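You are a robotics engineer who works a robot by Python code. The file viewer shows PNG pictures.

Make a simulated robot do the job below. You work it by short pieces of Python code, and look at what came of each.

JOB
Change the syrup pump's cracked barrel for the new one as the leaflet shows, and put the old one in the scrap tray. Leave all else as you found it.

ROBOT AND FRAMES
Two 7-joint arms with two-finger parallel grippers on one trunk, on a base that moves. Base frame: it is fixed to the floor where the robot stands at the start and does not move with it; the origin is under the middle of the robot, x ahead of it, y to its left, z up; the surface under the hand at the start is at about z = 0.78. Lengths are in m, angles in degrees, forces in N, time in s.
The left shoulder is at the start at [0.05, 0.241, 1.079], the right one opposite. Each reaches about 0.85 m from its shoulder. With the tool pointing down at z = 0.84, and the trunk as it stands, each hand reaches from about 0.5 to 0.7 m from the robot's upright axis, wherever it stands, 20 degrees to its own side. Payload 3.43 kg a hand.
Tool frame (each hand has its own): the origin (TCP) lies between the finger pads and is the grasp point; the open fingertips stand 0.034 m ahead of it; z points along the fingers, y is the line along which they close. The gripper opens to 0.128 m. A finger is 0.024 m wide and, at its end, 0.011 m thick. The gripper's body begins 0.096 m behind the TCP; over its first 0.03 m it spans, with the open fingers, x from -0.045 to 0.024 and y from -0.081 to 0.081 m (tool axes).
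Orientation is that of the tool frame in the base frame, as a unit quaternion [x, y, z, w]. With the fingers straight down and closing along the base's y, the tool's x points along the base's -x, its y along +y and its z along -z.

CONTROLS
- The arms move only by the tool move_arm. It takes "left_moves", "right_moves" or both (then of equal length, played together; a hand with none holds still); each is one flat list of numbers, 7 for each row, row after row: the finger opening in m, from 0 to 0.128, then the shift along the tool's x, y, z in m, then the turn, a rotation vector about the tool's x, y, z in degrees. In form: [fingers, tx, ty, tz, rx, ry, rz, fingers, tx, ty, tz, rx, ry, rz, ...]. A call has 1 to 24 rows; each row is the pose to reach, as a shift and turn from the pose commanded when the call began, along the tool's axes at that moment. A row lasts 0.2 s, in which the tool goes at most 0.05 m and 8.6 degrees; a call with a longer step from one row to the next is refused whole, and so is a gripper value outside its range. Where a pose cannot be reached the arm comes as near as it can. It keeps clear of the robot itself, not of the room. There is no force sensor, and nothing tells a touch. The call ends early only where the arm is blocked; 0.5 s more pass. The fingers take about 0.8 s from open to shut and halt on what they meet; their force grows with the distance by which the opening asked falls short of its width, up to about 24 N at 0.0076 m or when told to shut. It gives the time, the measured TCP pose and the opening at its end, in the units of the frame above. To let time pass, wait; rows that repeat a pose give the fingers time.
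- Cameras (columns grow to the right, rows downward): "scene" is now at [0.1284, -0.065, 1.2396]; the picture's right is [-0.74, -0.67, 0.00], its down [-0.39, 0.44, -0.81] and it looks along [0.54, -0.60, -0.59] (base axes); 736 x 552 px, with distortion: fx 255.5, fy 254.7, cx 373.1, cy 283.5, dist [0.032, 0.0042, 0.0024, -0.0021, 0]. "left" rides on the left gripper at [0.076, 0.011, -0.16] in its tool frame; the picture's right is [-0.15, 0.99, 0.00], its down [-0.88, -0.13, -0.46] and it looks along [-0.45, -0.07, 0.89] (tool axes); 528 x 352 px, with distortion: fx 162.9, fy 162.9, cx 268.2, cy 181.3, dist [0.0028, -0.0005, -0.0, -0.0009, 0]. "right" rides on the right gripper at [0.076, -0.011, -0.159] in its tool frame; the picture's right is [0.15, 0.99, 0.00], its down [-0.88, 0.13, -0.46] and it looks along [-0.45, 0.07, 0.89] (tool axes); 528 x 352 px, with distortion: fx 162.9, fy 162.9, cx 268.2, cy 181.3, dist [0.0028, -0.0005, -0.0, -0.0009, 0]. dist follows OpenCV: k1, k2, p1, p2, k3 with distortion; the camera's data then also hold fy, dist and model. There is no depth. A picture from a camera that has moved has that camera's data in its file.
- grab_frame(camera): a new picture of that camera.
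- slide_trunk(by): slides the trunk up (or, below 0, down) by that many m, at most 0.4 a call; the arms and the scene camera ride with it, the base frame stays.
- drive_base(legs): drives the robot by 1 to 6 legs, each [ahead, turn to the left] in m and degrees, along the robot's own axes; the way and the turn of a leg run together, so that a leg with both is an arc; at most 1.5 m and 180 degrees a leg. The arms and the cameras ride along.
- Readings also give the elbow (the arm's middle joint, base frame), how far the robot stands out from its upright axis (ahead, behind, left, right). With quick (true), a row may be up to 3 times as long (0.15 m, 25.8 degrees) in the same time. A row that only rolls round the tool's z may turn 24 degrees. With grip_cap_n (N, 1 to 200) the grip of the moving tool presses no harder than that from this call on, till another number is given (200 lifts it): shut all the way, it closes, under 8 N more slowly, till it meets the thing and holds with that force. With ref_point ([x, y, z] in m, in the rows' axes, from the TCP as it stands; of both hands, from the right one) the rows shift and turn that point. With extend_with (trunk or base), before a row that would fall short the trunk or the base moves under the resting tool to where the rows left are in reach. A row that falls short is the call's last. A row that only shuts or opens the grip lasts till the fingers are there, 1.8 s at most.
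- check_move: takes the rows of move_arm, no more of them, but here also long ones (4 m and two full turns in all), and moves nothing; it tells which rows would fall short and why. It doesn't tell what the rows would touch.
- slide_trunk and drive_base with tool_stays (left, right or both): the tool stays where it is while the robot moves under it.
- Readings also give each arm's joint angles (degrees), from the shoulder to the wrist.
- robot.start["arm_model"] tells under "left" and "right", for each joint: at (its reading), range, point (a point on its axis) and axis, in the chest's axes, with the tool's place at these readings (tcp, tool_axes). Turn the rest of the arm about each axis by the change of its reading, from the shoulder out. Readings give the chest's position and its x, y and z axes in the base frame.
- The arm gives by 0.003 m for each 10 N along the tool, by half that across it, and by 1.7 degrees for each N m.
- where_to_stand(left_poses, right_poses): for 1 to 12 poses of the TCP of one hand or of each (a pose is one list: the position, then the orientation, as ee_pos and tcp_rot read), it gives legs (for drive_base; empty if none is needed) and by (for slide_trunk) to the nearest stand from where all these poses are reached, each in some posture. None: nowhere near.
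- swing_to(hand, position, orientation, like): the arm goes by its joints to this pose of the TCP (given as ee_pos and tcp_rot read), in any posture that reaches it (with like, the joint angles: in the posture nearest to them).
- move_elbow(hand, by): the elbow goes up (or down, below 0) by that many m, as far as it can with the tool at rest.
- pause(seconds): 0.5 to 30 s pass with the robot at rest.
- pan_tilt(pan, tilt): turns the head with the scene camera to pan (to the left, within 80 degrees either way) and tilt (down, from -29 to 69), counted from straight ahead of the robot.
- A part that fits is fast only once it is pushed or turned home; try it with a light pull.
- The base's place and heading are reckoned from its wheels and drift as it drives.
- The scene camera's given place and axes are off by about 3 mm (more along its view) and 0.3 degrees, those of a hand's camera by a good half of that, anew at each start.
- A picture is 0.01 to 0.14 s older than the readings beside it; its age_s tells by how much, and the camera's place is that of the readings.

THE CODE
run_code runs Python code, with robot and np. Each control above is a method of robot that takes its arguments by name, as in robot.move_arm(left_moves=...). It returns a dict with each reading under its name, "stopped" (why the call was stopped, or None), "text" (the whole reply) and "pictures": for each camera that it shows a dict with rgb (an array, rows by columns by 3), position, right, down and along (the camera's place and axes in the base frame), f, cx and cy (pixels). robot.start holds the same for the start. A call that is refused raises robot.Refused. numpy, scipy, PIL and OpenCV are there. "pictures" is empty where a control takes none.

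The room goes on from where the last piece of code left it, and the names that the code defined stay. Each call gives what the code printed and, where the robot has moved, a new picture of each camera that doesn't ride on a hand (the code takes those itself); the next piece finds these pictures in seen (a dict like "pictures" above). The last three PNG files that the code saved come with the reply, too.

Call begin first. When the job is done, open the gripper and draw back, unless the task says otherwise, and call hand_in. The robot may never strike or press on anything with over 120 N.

Request:
begin()

```text
The code runs in /workdir/runs/start0.
clock: 0.0
left_ee_pos: [0.4394, -0.028, 1.0111]
left_tcp_rot: [-0.001, 1.0, 0.001, 0.0]
left_grip_width: 0.1282
left_joint angles: [98.0, 2.3, -68.6, 76.8, 93.2, -112.9, 76.7]
left_elbow: [0.3561, 0.2337, 1.127]
right_ee_pos: [0.4225, -0.4405, 1.0131]
right_tcp_rot: [0.0, 1.0, 0.0, 0.0]
right_grip_width: 0.1279
right_joint angles: [-20.6, 122.2, 25.9, 91.3, 119.9, -91.0, 14.6]
right_elbow: [0.1277, -0.4982, 1.2358]
trunk travel left (down, up): [-0.25, 0.151]
robot x, y, heading: [0.0003, -0.0003, -0.0]
stands out: [0.485, 0.28, 0.301, 0.567]
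chest position: [-0.0013, -0.001, 1.0786]
chest axes: [[1.0, 0.0, 0.0], [0.0, 1.0, 0.0], [0.0, 0.0, 1.0]]
head pan, tilt: [-48.0, 36.1]
at 0 s; pictures: scene
```

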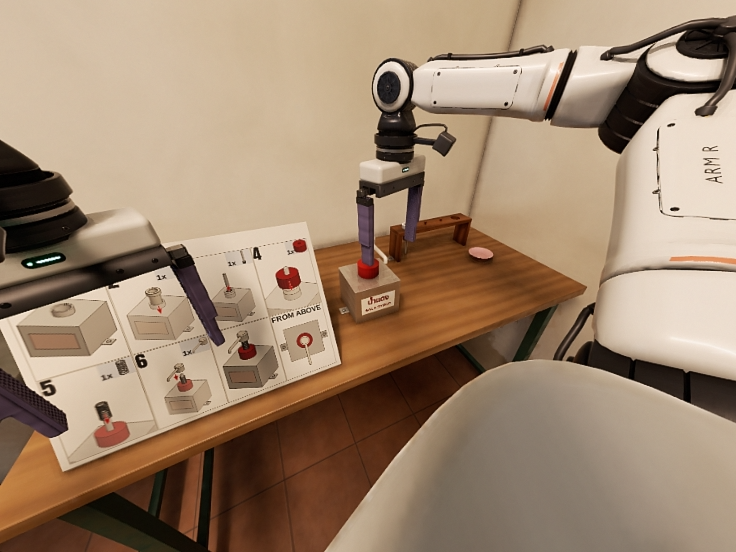

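```python
from PIL import Image
import cv2
print(robot.start.keys())
print(robot.start['arm_model'])
def save(p,name,scale=2,crop=None):
    im=Image.fromarray(p['rgb'])
    if crop: im=im.crop(crop)
    im=im.resize((int(im.width*scale),int(im.height*scale)),Image.LANCZOS)
    im.save(name)
for c in ['left','right']:
    r=robot.grab_frame(camera=c)
    p=r['pictures'][c]
    print({k:v for k,v in p.items() if k!='rgb'})
    save(p,c+'.png',2)
p=robot.start['pictures']['scene']
save(p,'s.png',3,(0,200,520,480))
```

```text
dict_keys(['stopped', 'text', 'clock', 'left_ee_pos', 'left_tcp_rot', 'left_grip_width', 'left_joint angles', 'left_elbow', 'right_ee_pos', 'right_tcp_rot', 'right_grip_width', 'right_joint angles', 'right_elbow', 'trunk travel left (down, up)', 'robot x, y, heading', 'stands out', 'chest position', 'chest axes', 'head pan, tilt', 'pictures', 'arm_model'])
{'left': {'at': [97.99, 2.32, -68.62, 76.8, 93.23, -112.86, 76.73], 'range': [[-66.0, 170.0], [-23.0, 147.0], [-147.0, 147.0], [2.0, 144.0], [-164.0, 164.0], [-115.0, 115.0], [-172.0, 172.0]], 'point': [[0.05, 0.1767, 0.0], [0.05, 0.2411, 0.0], [0.142, 0.2449, 0.0129], [0.3565, 0.2351, 0.0504], [0.3962, 0.154, 0.0887], [0.4397, -0.0289, 0.1679], [0.4397, -0.0289, 0.1129]], 'axis': [[0.0, -1.0, 0.0], [-0.1391, 0.0, 0.9903], [-0.9895, -0.0404, -0.1389], [0.1441, -0.3643, -0.9201], [-0.2129, 0.8966, -0.3883], [-0.973, -0.2309, 0.0003], [0.0004, -0.0001, 1.0]], 'slides': [False, False, False, False, False, False, False], 'tcp': [0.4396, -0.0288, -0.0681], 'tool_axes': [[-1.0, -0.0015, 0.0004], [-0.0015, 1.0, 0.0001], [-0.0004, 0.0001, -1.0]]}, 'right': {'at': [-20.56, 122.15, 25.87, 91.32, 119.92, -91.04, 14.57], 'range': [[-66.0, 170.0], [-23.0, 147.0], [-147.0, 147.0], [2.0, 144.0], [-164.0, 164.0],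 [-115.0, 115.0], [-172.0, 172.0]], 'point': [[0.05, -0.1768, 0.0], [0.05, -0.2412, 0.0], [0.0674, -0.3199, 0.0463], [0.1274, -0.499, 0.1551], [0.2245, -0.4916, 0.1668], [0.4219, -0.4403, 0.1705], [0.4219, -0.4403, 0.1155]], 'axis': [[0.0, -1.0, 0.0], [-0.9363, 0.0, 0.3513], [0.1869, -0.8466, 0.4983], [-0.1409, 0.4789, 0.8665], [0.9677, 0.2516, 0.0183], [0.2517, -0.9678, 0.0002], [0.0002, -0.0001, -1.0]], 'slides': [False, False, False, False, False, False, False], 'tcp': [0.4219, -0.4403, -0.0655], 'tool_axes': [[-1.0, -0.0001, -0.0002], [-0.0001, 1.0, -0.0001], [0.0002, -0.0001, -1.0]]}}
{'position': array([ 0.3633, -0.017 ,  1.1703]), 'right': array([1.463e-01, 9.892e-01, 2.000e-04]), 'down': array([ 0.8811, -0.1304,  0.4546]), 'along': array([ 0.4498, -0.0663, -0.8907]), 'f': 162.9, 'cx': 268.2, 'cy': 181.3, 'fy': 162.9, 'dist': array([ 0.0028, -0.0005, -0.    , -0.0009,  0.    ]), 'model': 'radial', 'age_s': 0.022}
{'position': array([ 0.3459, -0.4518,  1.1731]), 'right': array([-0.1462,  0.9892, -0.0012]), 'down': array([0.8809, 0.1308, 0.455 ]), 'along': array([ 0.4502,  0.0654, -0.8906]), 'f': 162.9, 'cx': 268.2, 'cy': 181.3, 'fy': 162.9, 'dist': array([ 0.0028, -0.0005, -0.    , -0.0009,  0.    ]), 'model': 'radial', 'age_s': 0.037}
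at 0 s; pictures: left.png, right.png, s.png
```

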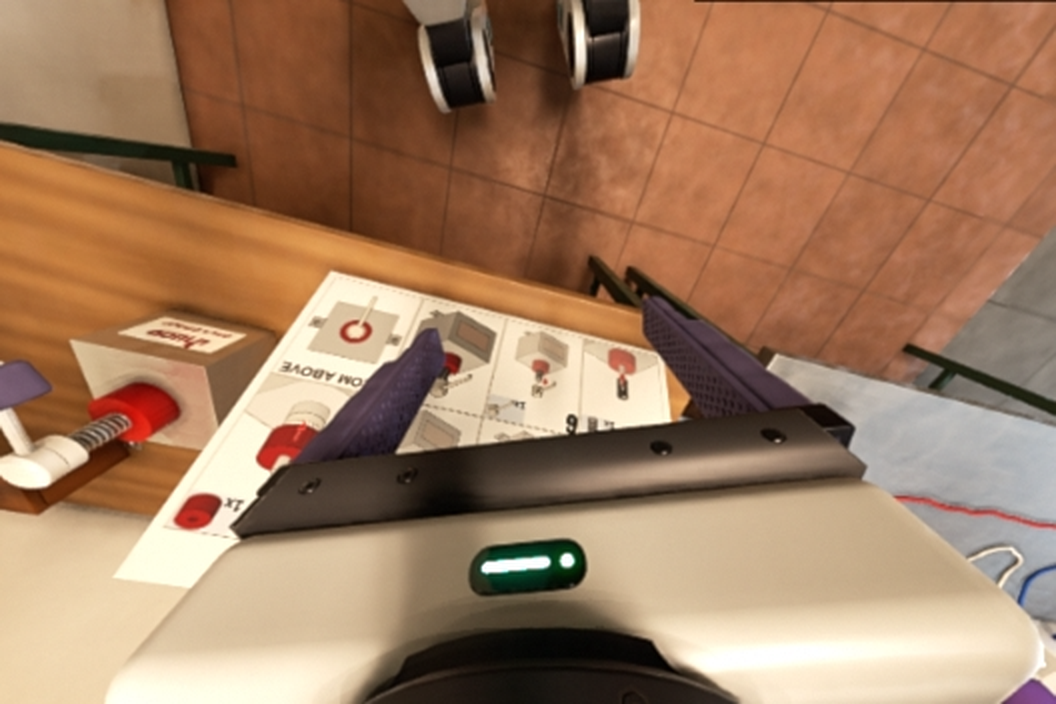

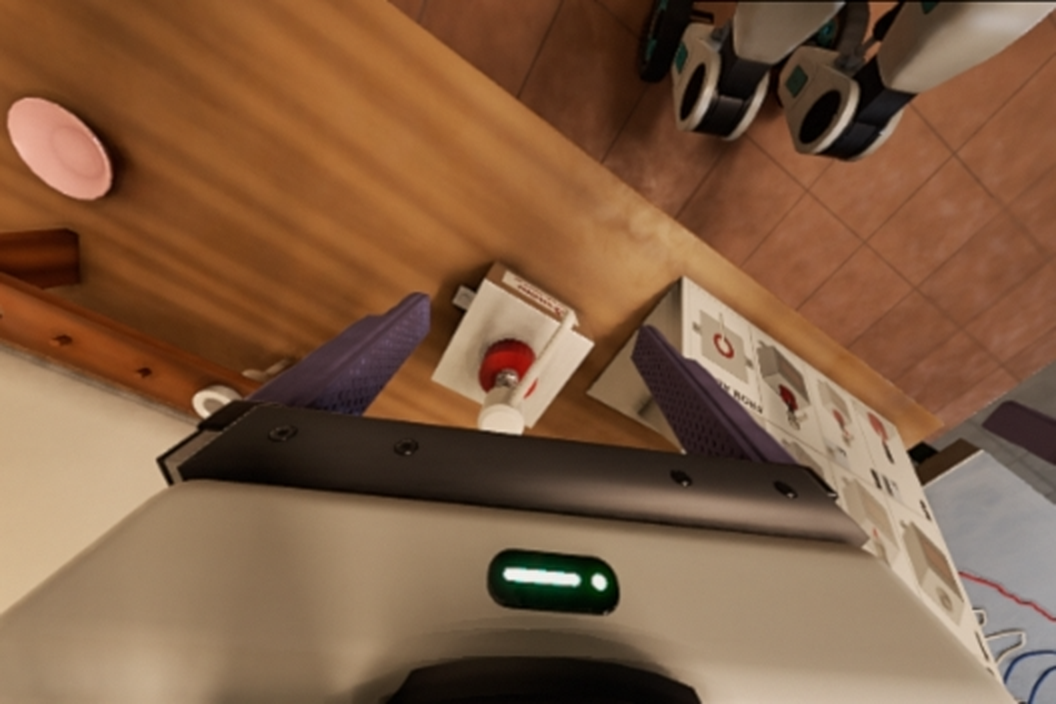

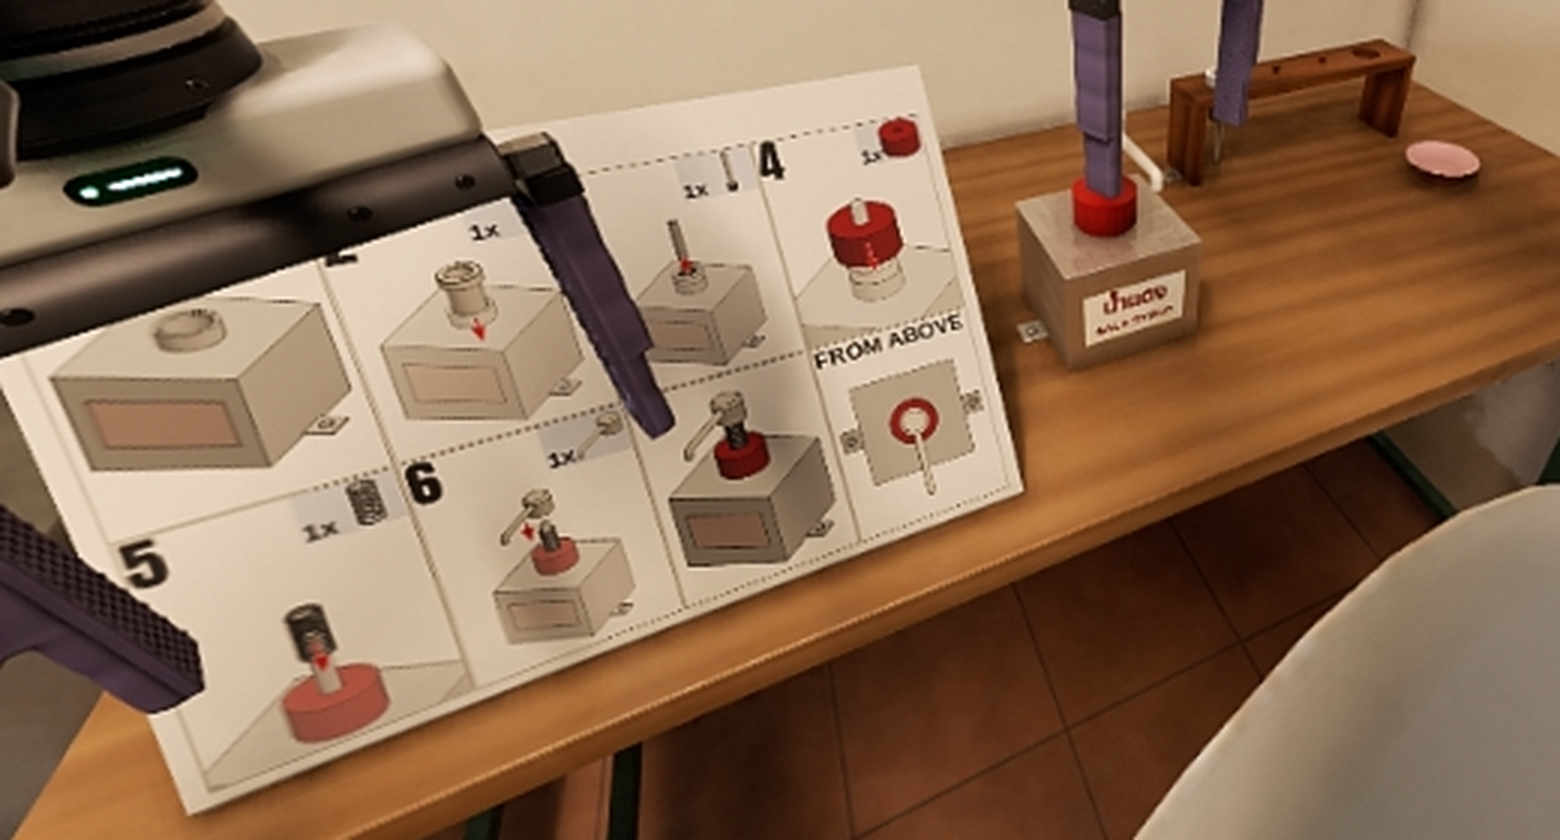

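```python
from scipy.spatial.transform import Rotation as R
import time
np.set_printoptions(precision=4,suppress=True)
S={'last':robot.start}
def upd(r):
    if 'left_ee_pos' in r: S['last']=r
    return r
def pose(h):
    r=S['last']; return np.array(r[h+'_ee_pos'],float), R.from_quat(r[h+'_tcp_rot'])
G={'left':0.128,'right':0.128}
def rows_to(h,p,Rt=None,g=None,step=0.03,astep=7,n=None):
    p0,R0=pose(h)
    if Rt is None: Rt=R0
    if g is None: g=G[h]
    d=R0.inv().apply(np.array(p)-p0); rv=(R0.inv()*Rt).as_rotvec(degrees=True)
    if n is None: n=max(1,int(np.ceil(max(np.linalg.norm(d)/step,np.linalg.norm(rv)/astep))))
    rows=[]
    for i in range(1,n+1):
        rows+= [g]+list(d*i/n)+list(rv*i/n)
    return [float(x) for x in rows]
def st(h):
    r=S['last'];p,Rr=pose(h)
    print(h,'t',r['clock'],'pos',p,'z',Rr.as_matrix()[:,2],'y',Rr.as_matrix()[:,1],'grip',r[h+'_grip_width'],'J',r[h+'_joint angles'],'stopped',r['stopped'])
def go(h,p,Rt=None,g=None,step=0.03,astep=7,**kw):
    if g is not None: G[h]=g
    for it in range(6):
        rows=rows_to(h,p,Rt,g,step,astep)
        more=len(rows)>24*7
        r=upd(robot.move_arm(**{h+'_moves':rows[:24*7]},**kw))
        if r['stopped'] or not more: break
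    st(h)
    return r
def rel(h,d,g=None,rv=(0,0,0),n=1,**kw):
    # d in tool frame
    if g is not None: G[h]=g
    rows=[]
    for i in range(1,n+1): rows+=[G[h]]+list(np.array(d)*i/n)+list(np.array(rv)*i/n)
    r=upd(robot.move_arm(**{h+'_moves':[float(x) for x in rows]},**kw)); st(h); return r
def grab(c):
    r=robot.grab_frame(camera=c); upd(r); return r['pictures'][c]
def K(p): return np.array([[p['f'],0,p['cx']],[0,p.get('fy',p['f']),p['cy']],[0,0,1]])
def Rc(p): return np.array([p['right'],p['down'],p['along']]).T
def ray(p,u,v):
    x=cv2.undistortPointsIter(np.array([[[u,v]]],float),K(p),np.array(p['dist'],float),None,None,(3,100,1e-9))[0,0]
    d=Rc(p)@np.array([x[0],x[1],1]); return np.array(p['position'],float),d/np.linalg.norm(d)
def onz(p,u,v,z):
    o,d=ray(p,u,v); return o+d*(z-o[2])/d[2]
def proj(p,X):
    X=np.atleast_2d(X); c=(X-np.array(p['position']))@Rc(p)
    uv,_=cv2.projectPoints(c.astype(float),np.zeros(3),np.zeros(3),K(p),np.array(p['dist'],float)); return uv[:,0,:]
def tri(obs):
    A=np.zeros((3,3));b=np.zeros(3)
    rs=[ray(*o) for o in obs]
    for o,d in rs:
        M=np.eye(3)-np.outer(d,d);A+=M;b+=M@o
    X=np.linalg.solve(A,b)
    return X,[float(np.linalg.norm(np.cross(X-o,d))) for o,d in rs]
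p=robot.start['pictures']['scene']
print({k:v for k,v in p.items() if k!='rgb'})
for nm,uv in dict(front1=(30,530),front2=(300,405),frontR=(586,289),backR=(470,225),dish=(481,257),boxFL=(357,322),boxFR=(399,311),leafL=(64,472),leafR=(341,364),rackL=(397,262),rackR=(463,245)).items():
    print(nm,onz(p,*uv,0.78))
print(robot.start['text'])
```

```text
{'position': array([ 0.1284, -0.065 ,  1.2396]), 'right': array([-0.7435, -0.6687,  0.    ]), 'down': array([-0.3937,  0.4377, -0.8084]), 'along': array([ 0.5405, -0.601 , -0.5887]), 'f': 255.5, 'cx': 373.1, 'cy': 283.5, 'fy': 254.7, 'dist': array([ 0.032 ,  0.0042,  0.0024, -0.0021,  0.    ]), 'model': 'radial', 'age_s': 0.046}
front1 [0.5187 0.1456 0.78  ]
front2 [ 0.3964 -0.1632  0.78  ]
frontR [ 0.0709 -0.9314  0.78  ]
backR [ 0.5267 -1.1524  0.78  ]
dish [ 0.3729 -0.9104  0.78  ]
boxFL [ 0.4698 -0.3838  0.78  ]
boxFR [ 0.4158 -0.4877  0.78  ]
leafL [0.5731 0.1154 0.78  ]
leafR [ 0.4064 -0.2724  0.78  ]
rackL [ 0.5737 -0.6837  0.78  ]
rackR [ 0.4622 -0.9536  0.78  ]
clock: 0.0
left_ee_pos: [0.4394, -0.028, 1.0111]
left_tcp_rot: [-0.001, 1.0, 0.001, 0.0]
left_grip_width: 0.1282
left_joint angles: [98.0, 2.3, -68.6, 76.8, 93.2, -112.9, 76.7]
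left_elbow: [0.3561, 0.2337, 1.127]
right_ee_pos: [0.4225, -0.4405, 1.0131]
right_tcp_rot: [0.0, 1.0, 0.0, 0.0]
right_grip_width: 0.1279
right_joint angles: [-20.6, 122.2, 25.9, 91.3, 119.9, -91.0, 14.6]
right_elbow: [0.1277, -0.4982, 1.2358]
trunk travel left (down, up): [-0.25, 0.151]
robot x, y, heading: [0.0003, -0.0003, -0.0]
stands out: [0.485, 0.28, 0.301, 0.567]
chest position: [-0.0013, -0.001, 1.0786]
chest axes: [[1.0, 0.0, 0.0], [0.0, 1.0, 0.0], [0.0, 0.0, 1.0]]
head pan, tilt: [-48.0, 36.1]
at 0 s; pictures: none, as the robot has not moved
```

```python
go('left',[0.42,0.12,1.12])
go('right',[0.42,-0.44,1.12])
r=upd(robot.pan_tilt(pan=-15,tilt=40))
p=grab('scene'); save(p,'s.png',2)
```

```text
left t 1.9 pos [0.419  0.1196 1.1205] z [ 0.  0. -1.] y [-0.002  1.     0.   ] grip 0.1282 J [129.4, 26.8, -93.4, 84.6, 124.5, -106.8, 62.1] stopped None
right t 3.2 pos [ 0.4197 -0.4388  1.1203] z [ 0.002  0.002 -1.   ] y [-0.     1.     0.002] grip 0.1279 J [-18.2, 130.8, 30.8, 76.8, 126.9, -103.8, 9.1] stopped None
at 5 s; pictures: scene, s.png
```

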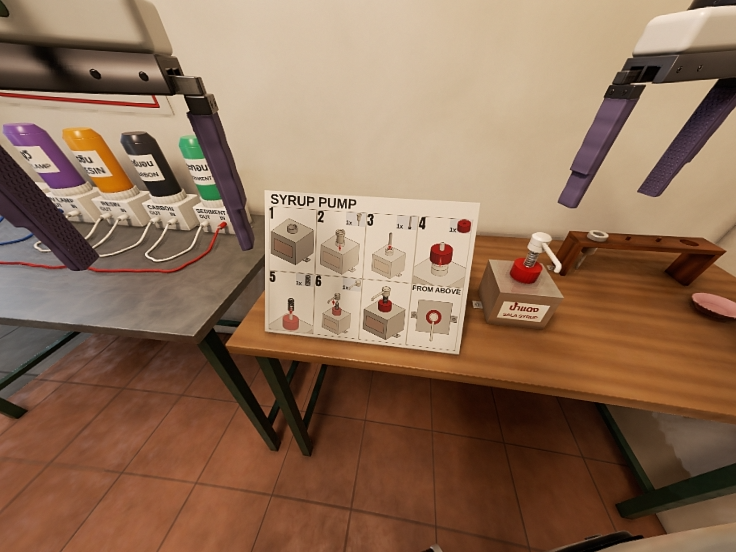

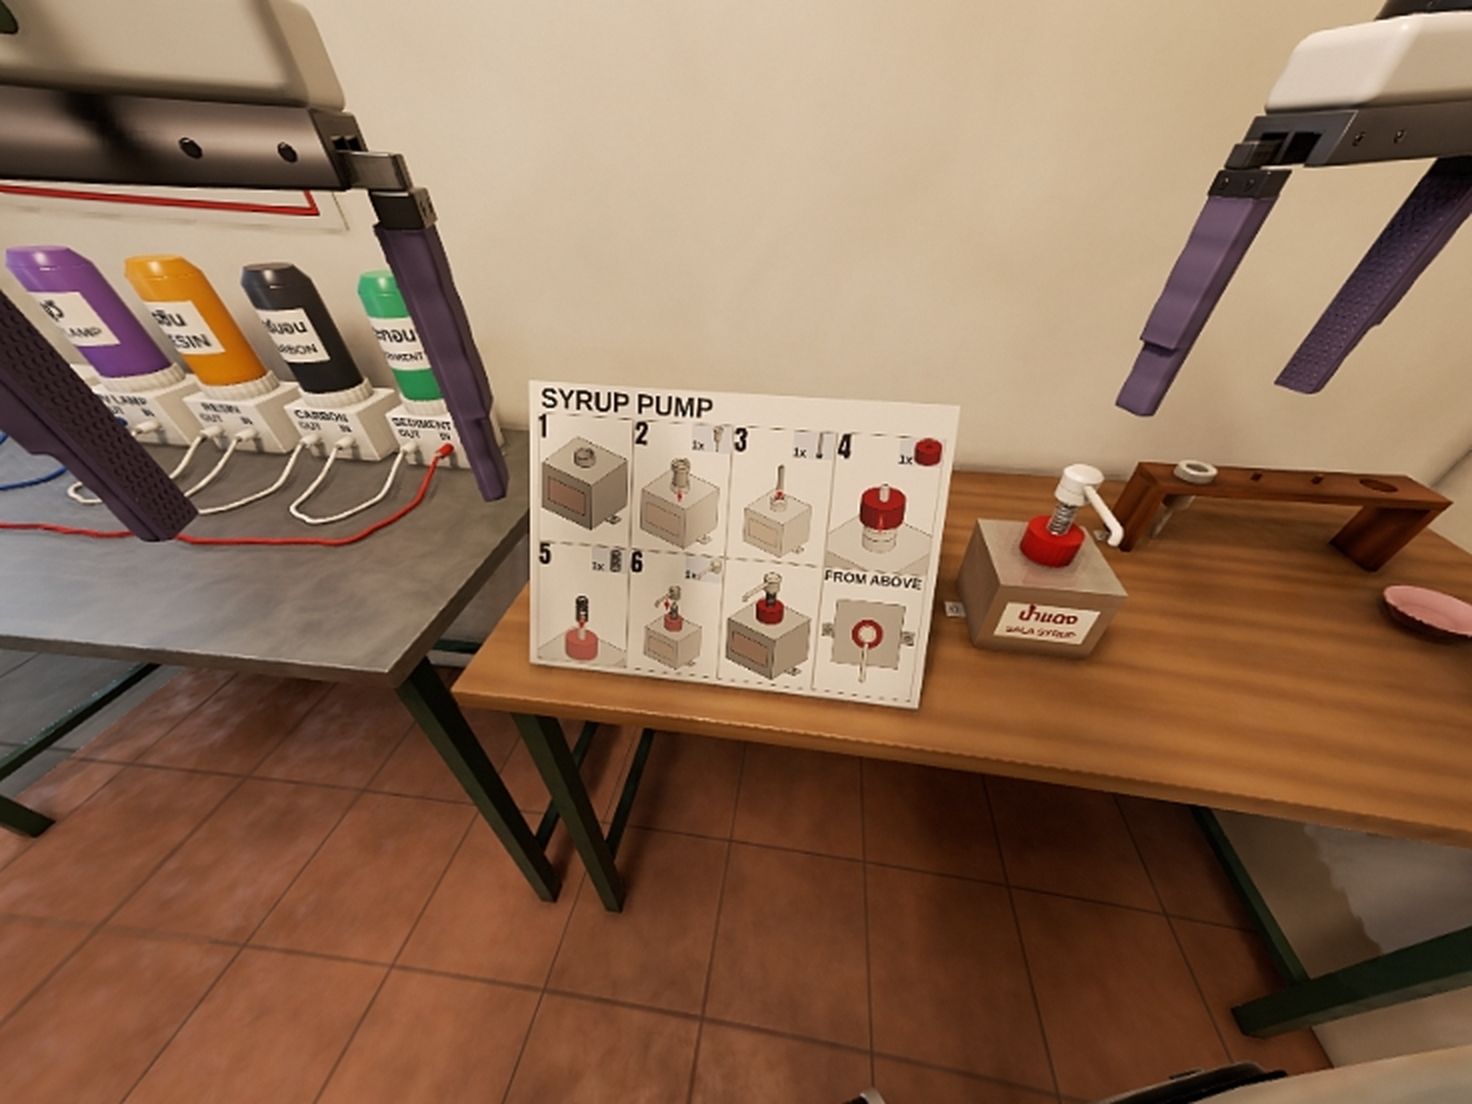

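```python
S1=p
save(p,'a.png',6,(255,180,490,360))
save(p,'b.png',6,(465,205,736,345))
```

```text
at 5 s; pictures: a.png, b.png
```

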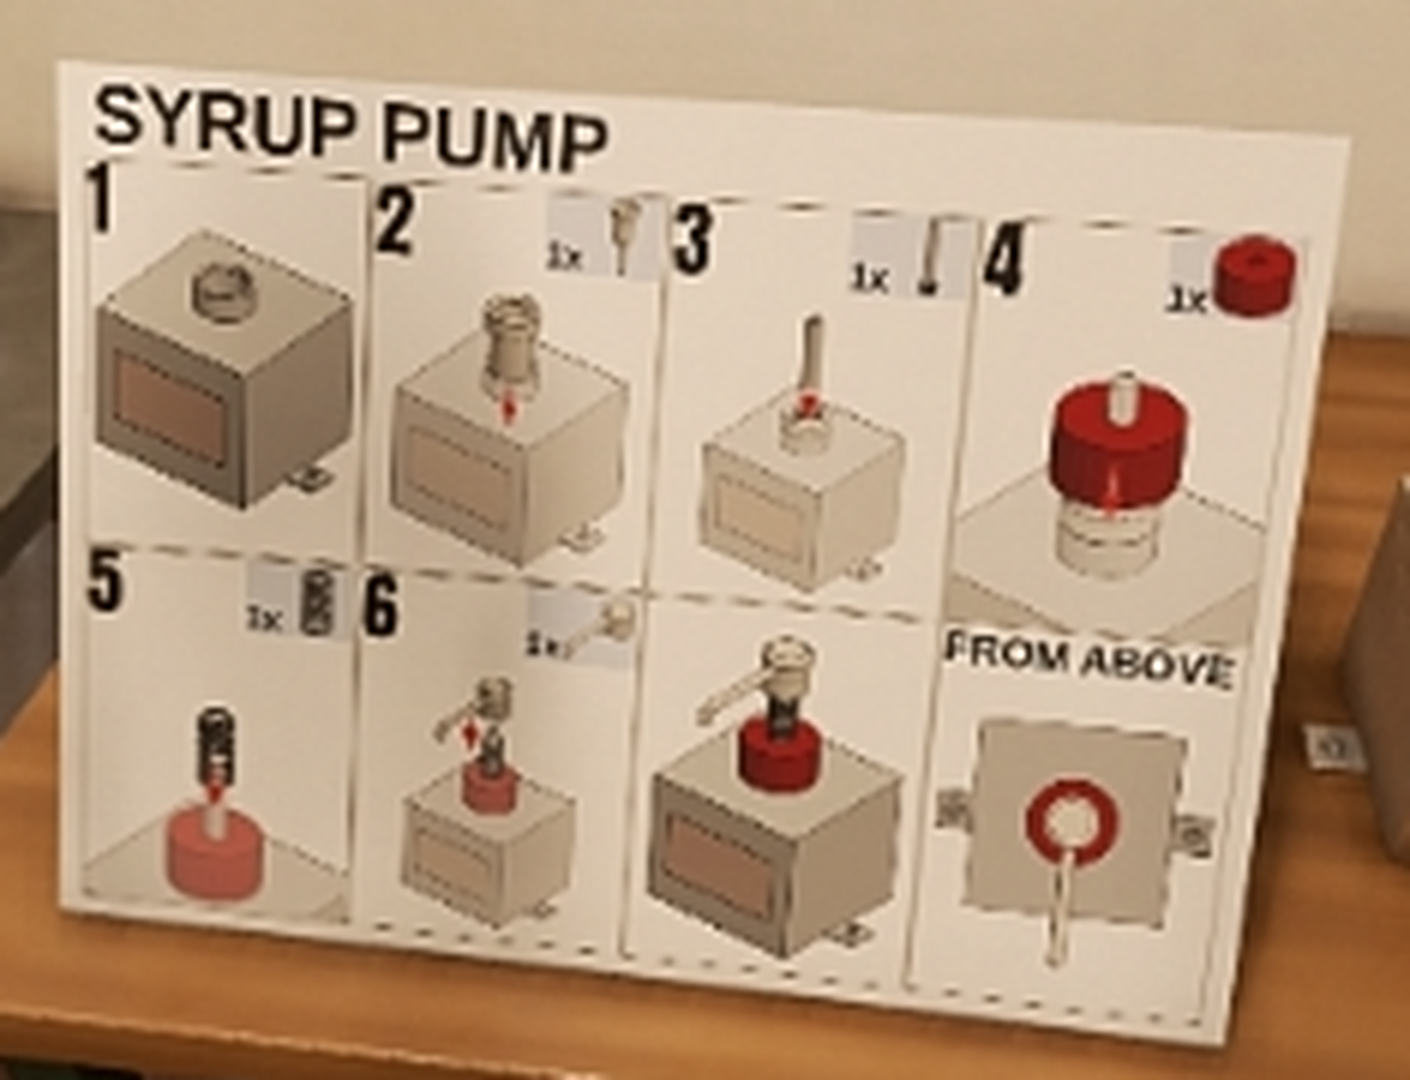

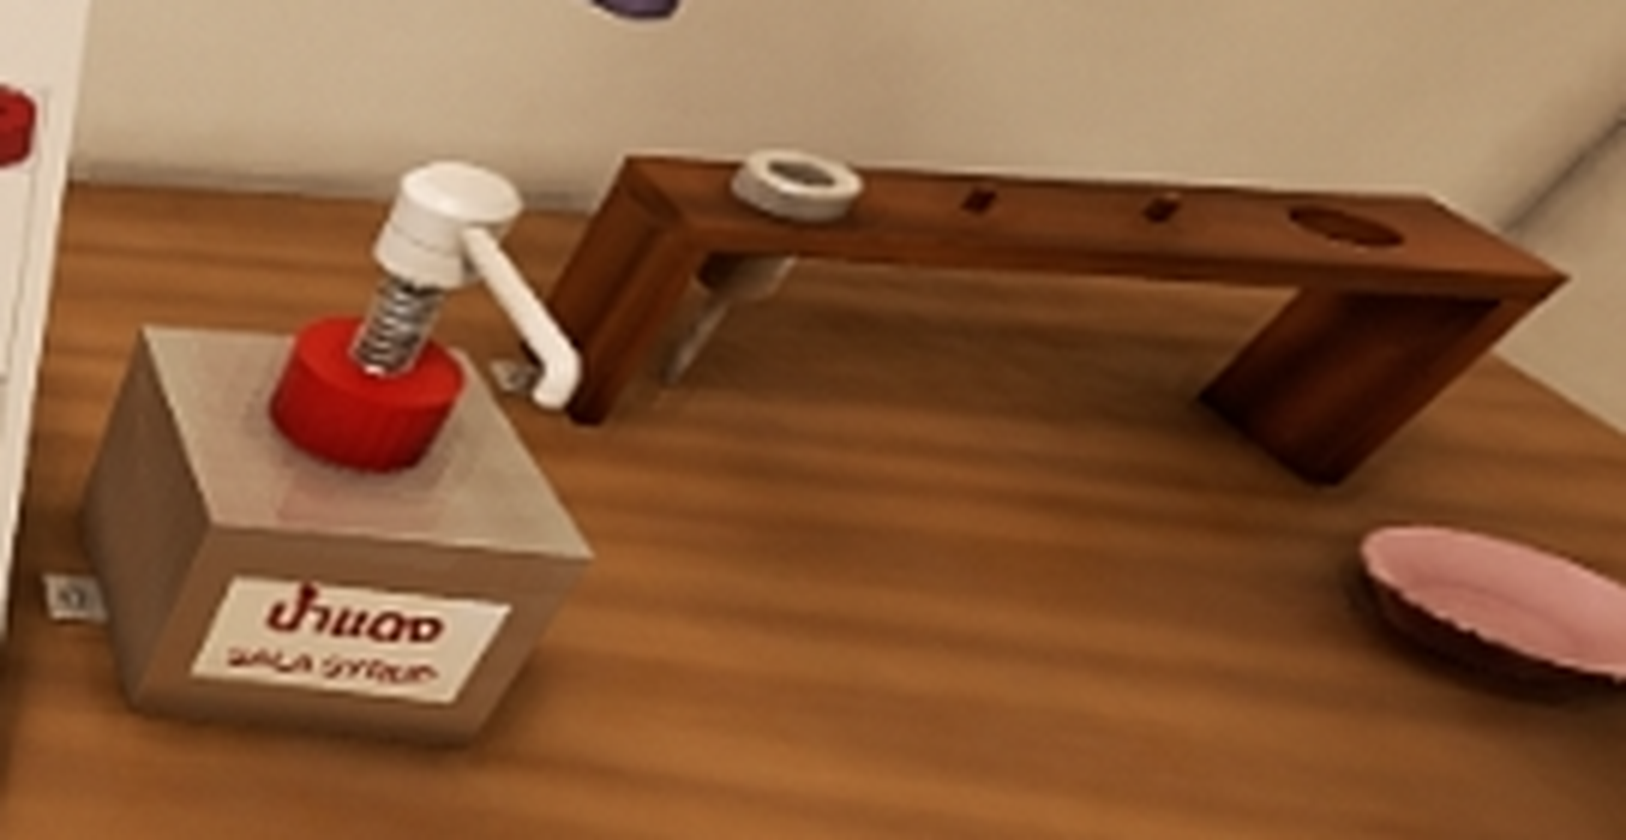

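```python
r=upd(robot.pan_tilt(pan=-50,tilt=35))
S2=grab('scene'); save(S2,'s2.png',2)
r=upd(robot.pan_tilt(pan=40,tilt=35))
S3=grab('scene'); save(S3,'s3.png',1.5)
r=upd(robot.pan_tilt(pan=-80,tilt=50))
S4=grab('scene'); save(S4,'s4.png',1.5)
r=upd(robot.pan_tilt(pan=-45,tilt=35))
```

```text
at 12 s; pictures: scene, s2.png, s3.png, s4.png
```

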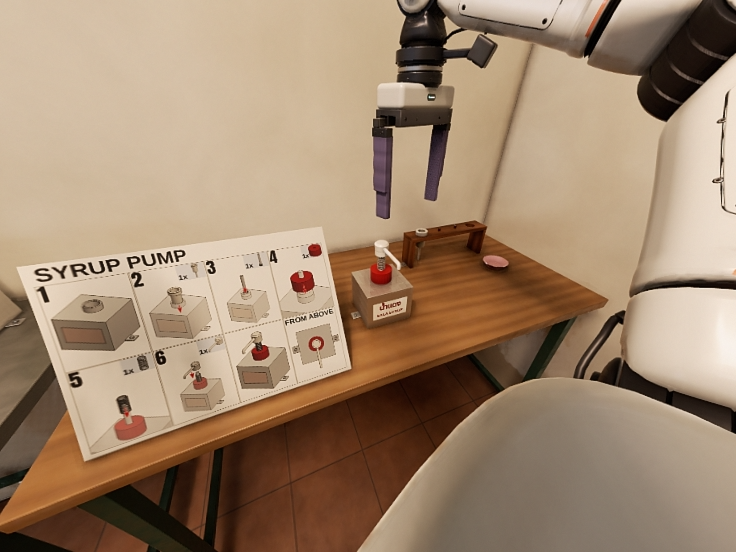

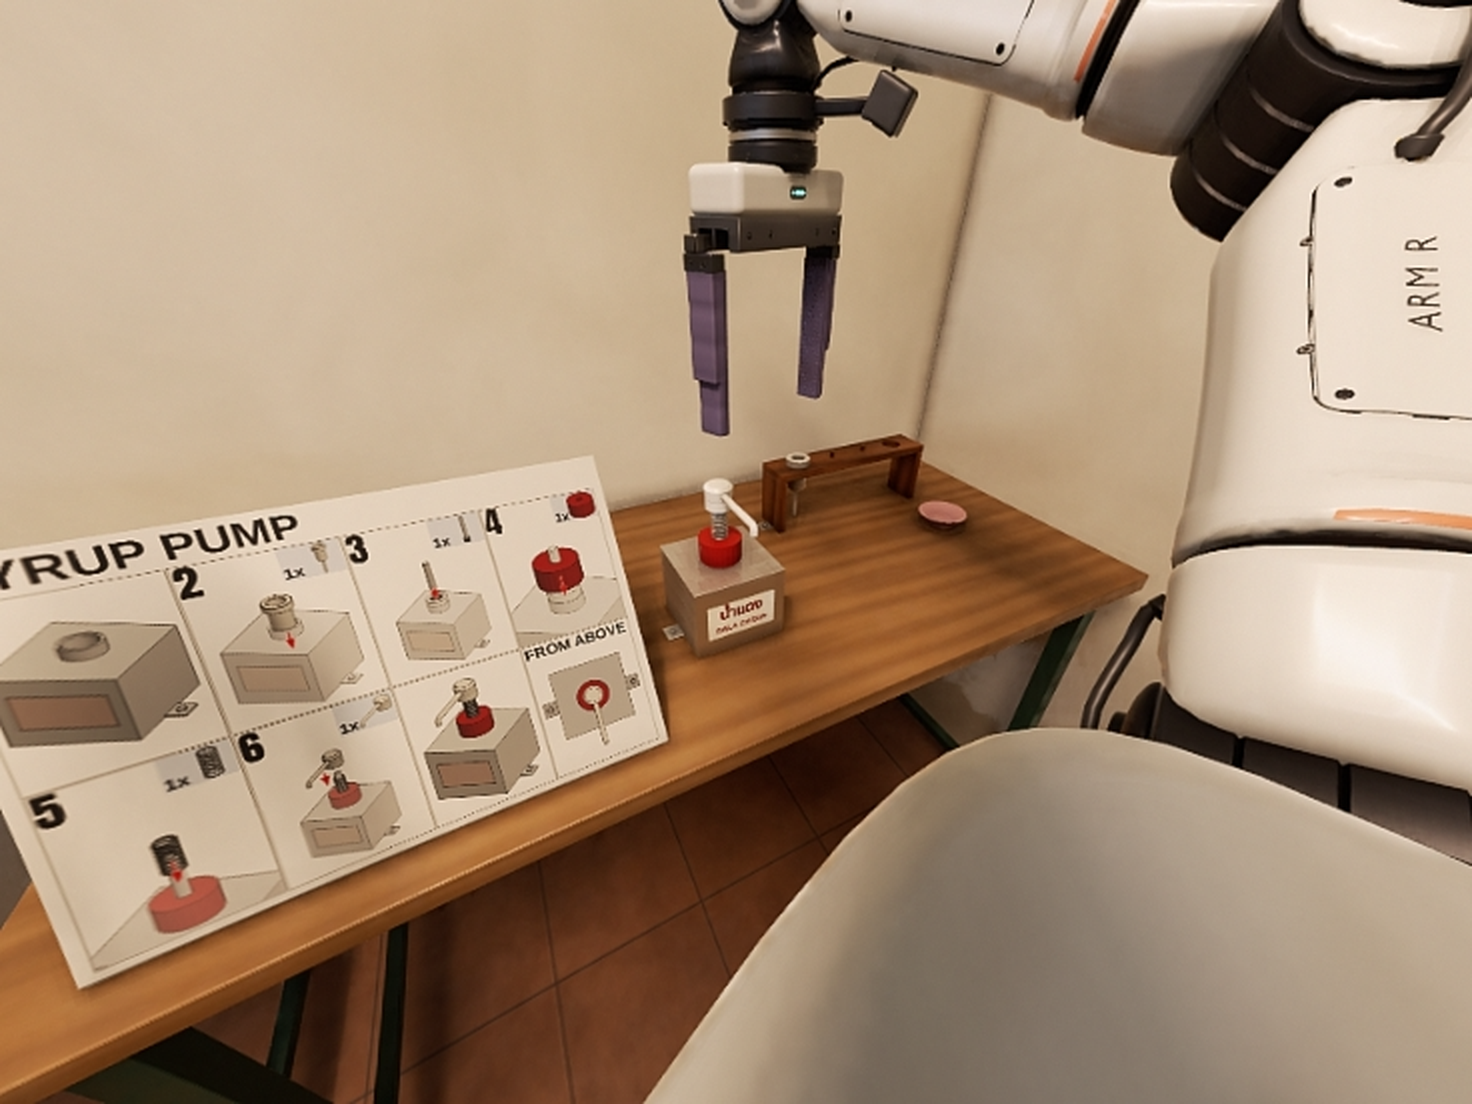

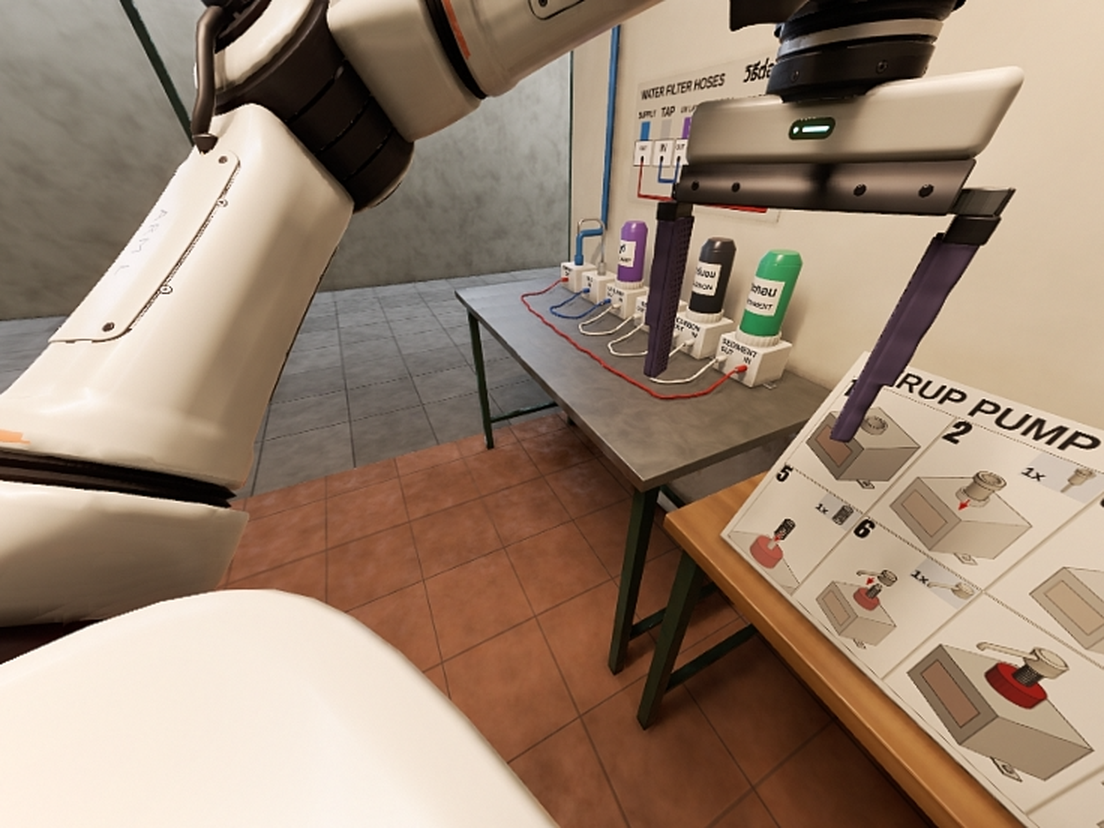

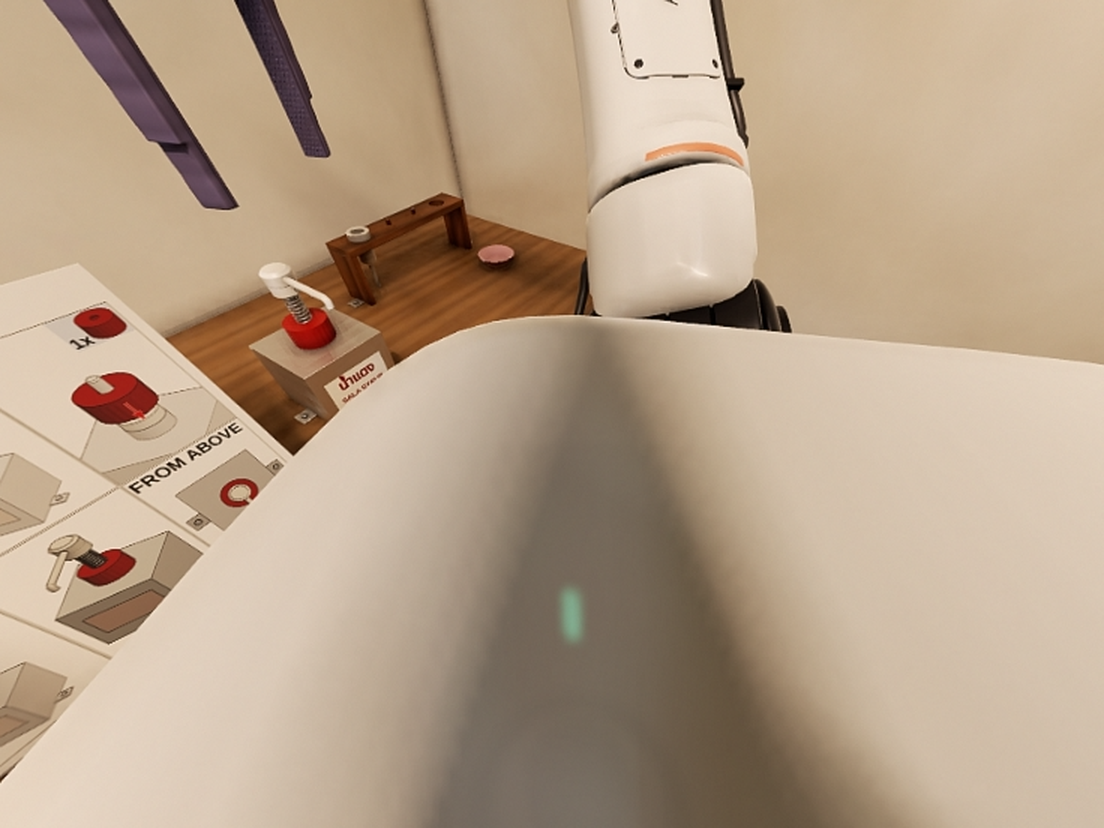

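```python
save(S4,'a.png',5,(0,170,280,470))
save(S2,'b.png',4,(0,220,340,500))
save(S3,'c.png',5,(470,220,736,552))
```

```text
at 12 s; pictures: a.png, b.png, c.png
```

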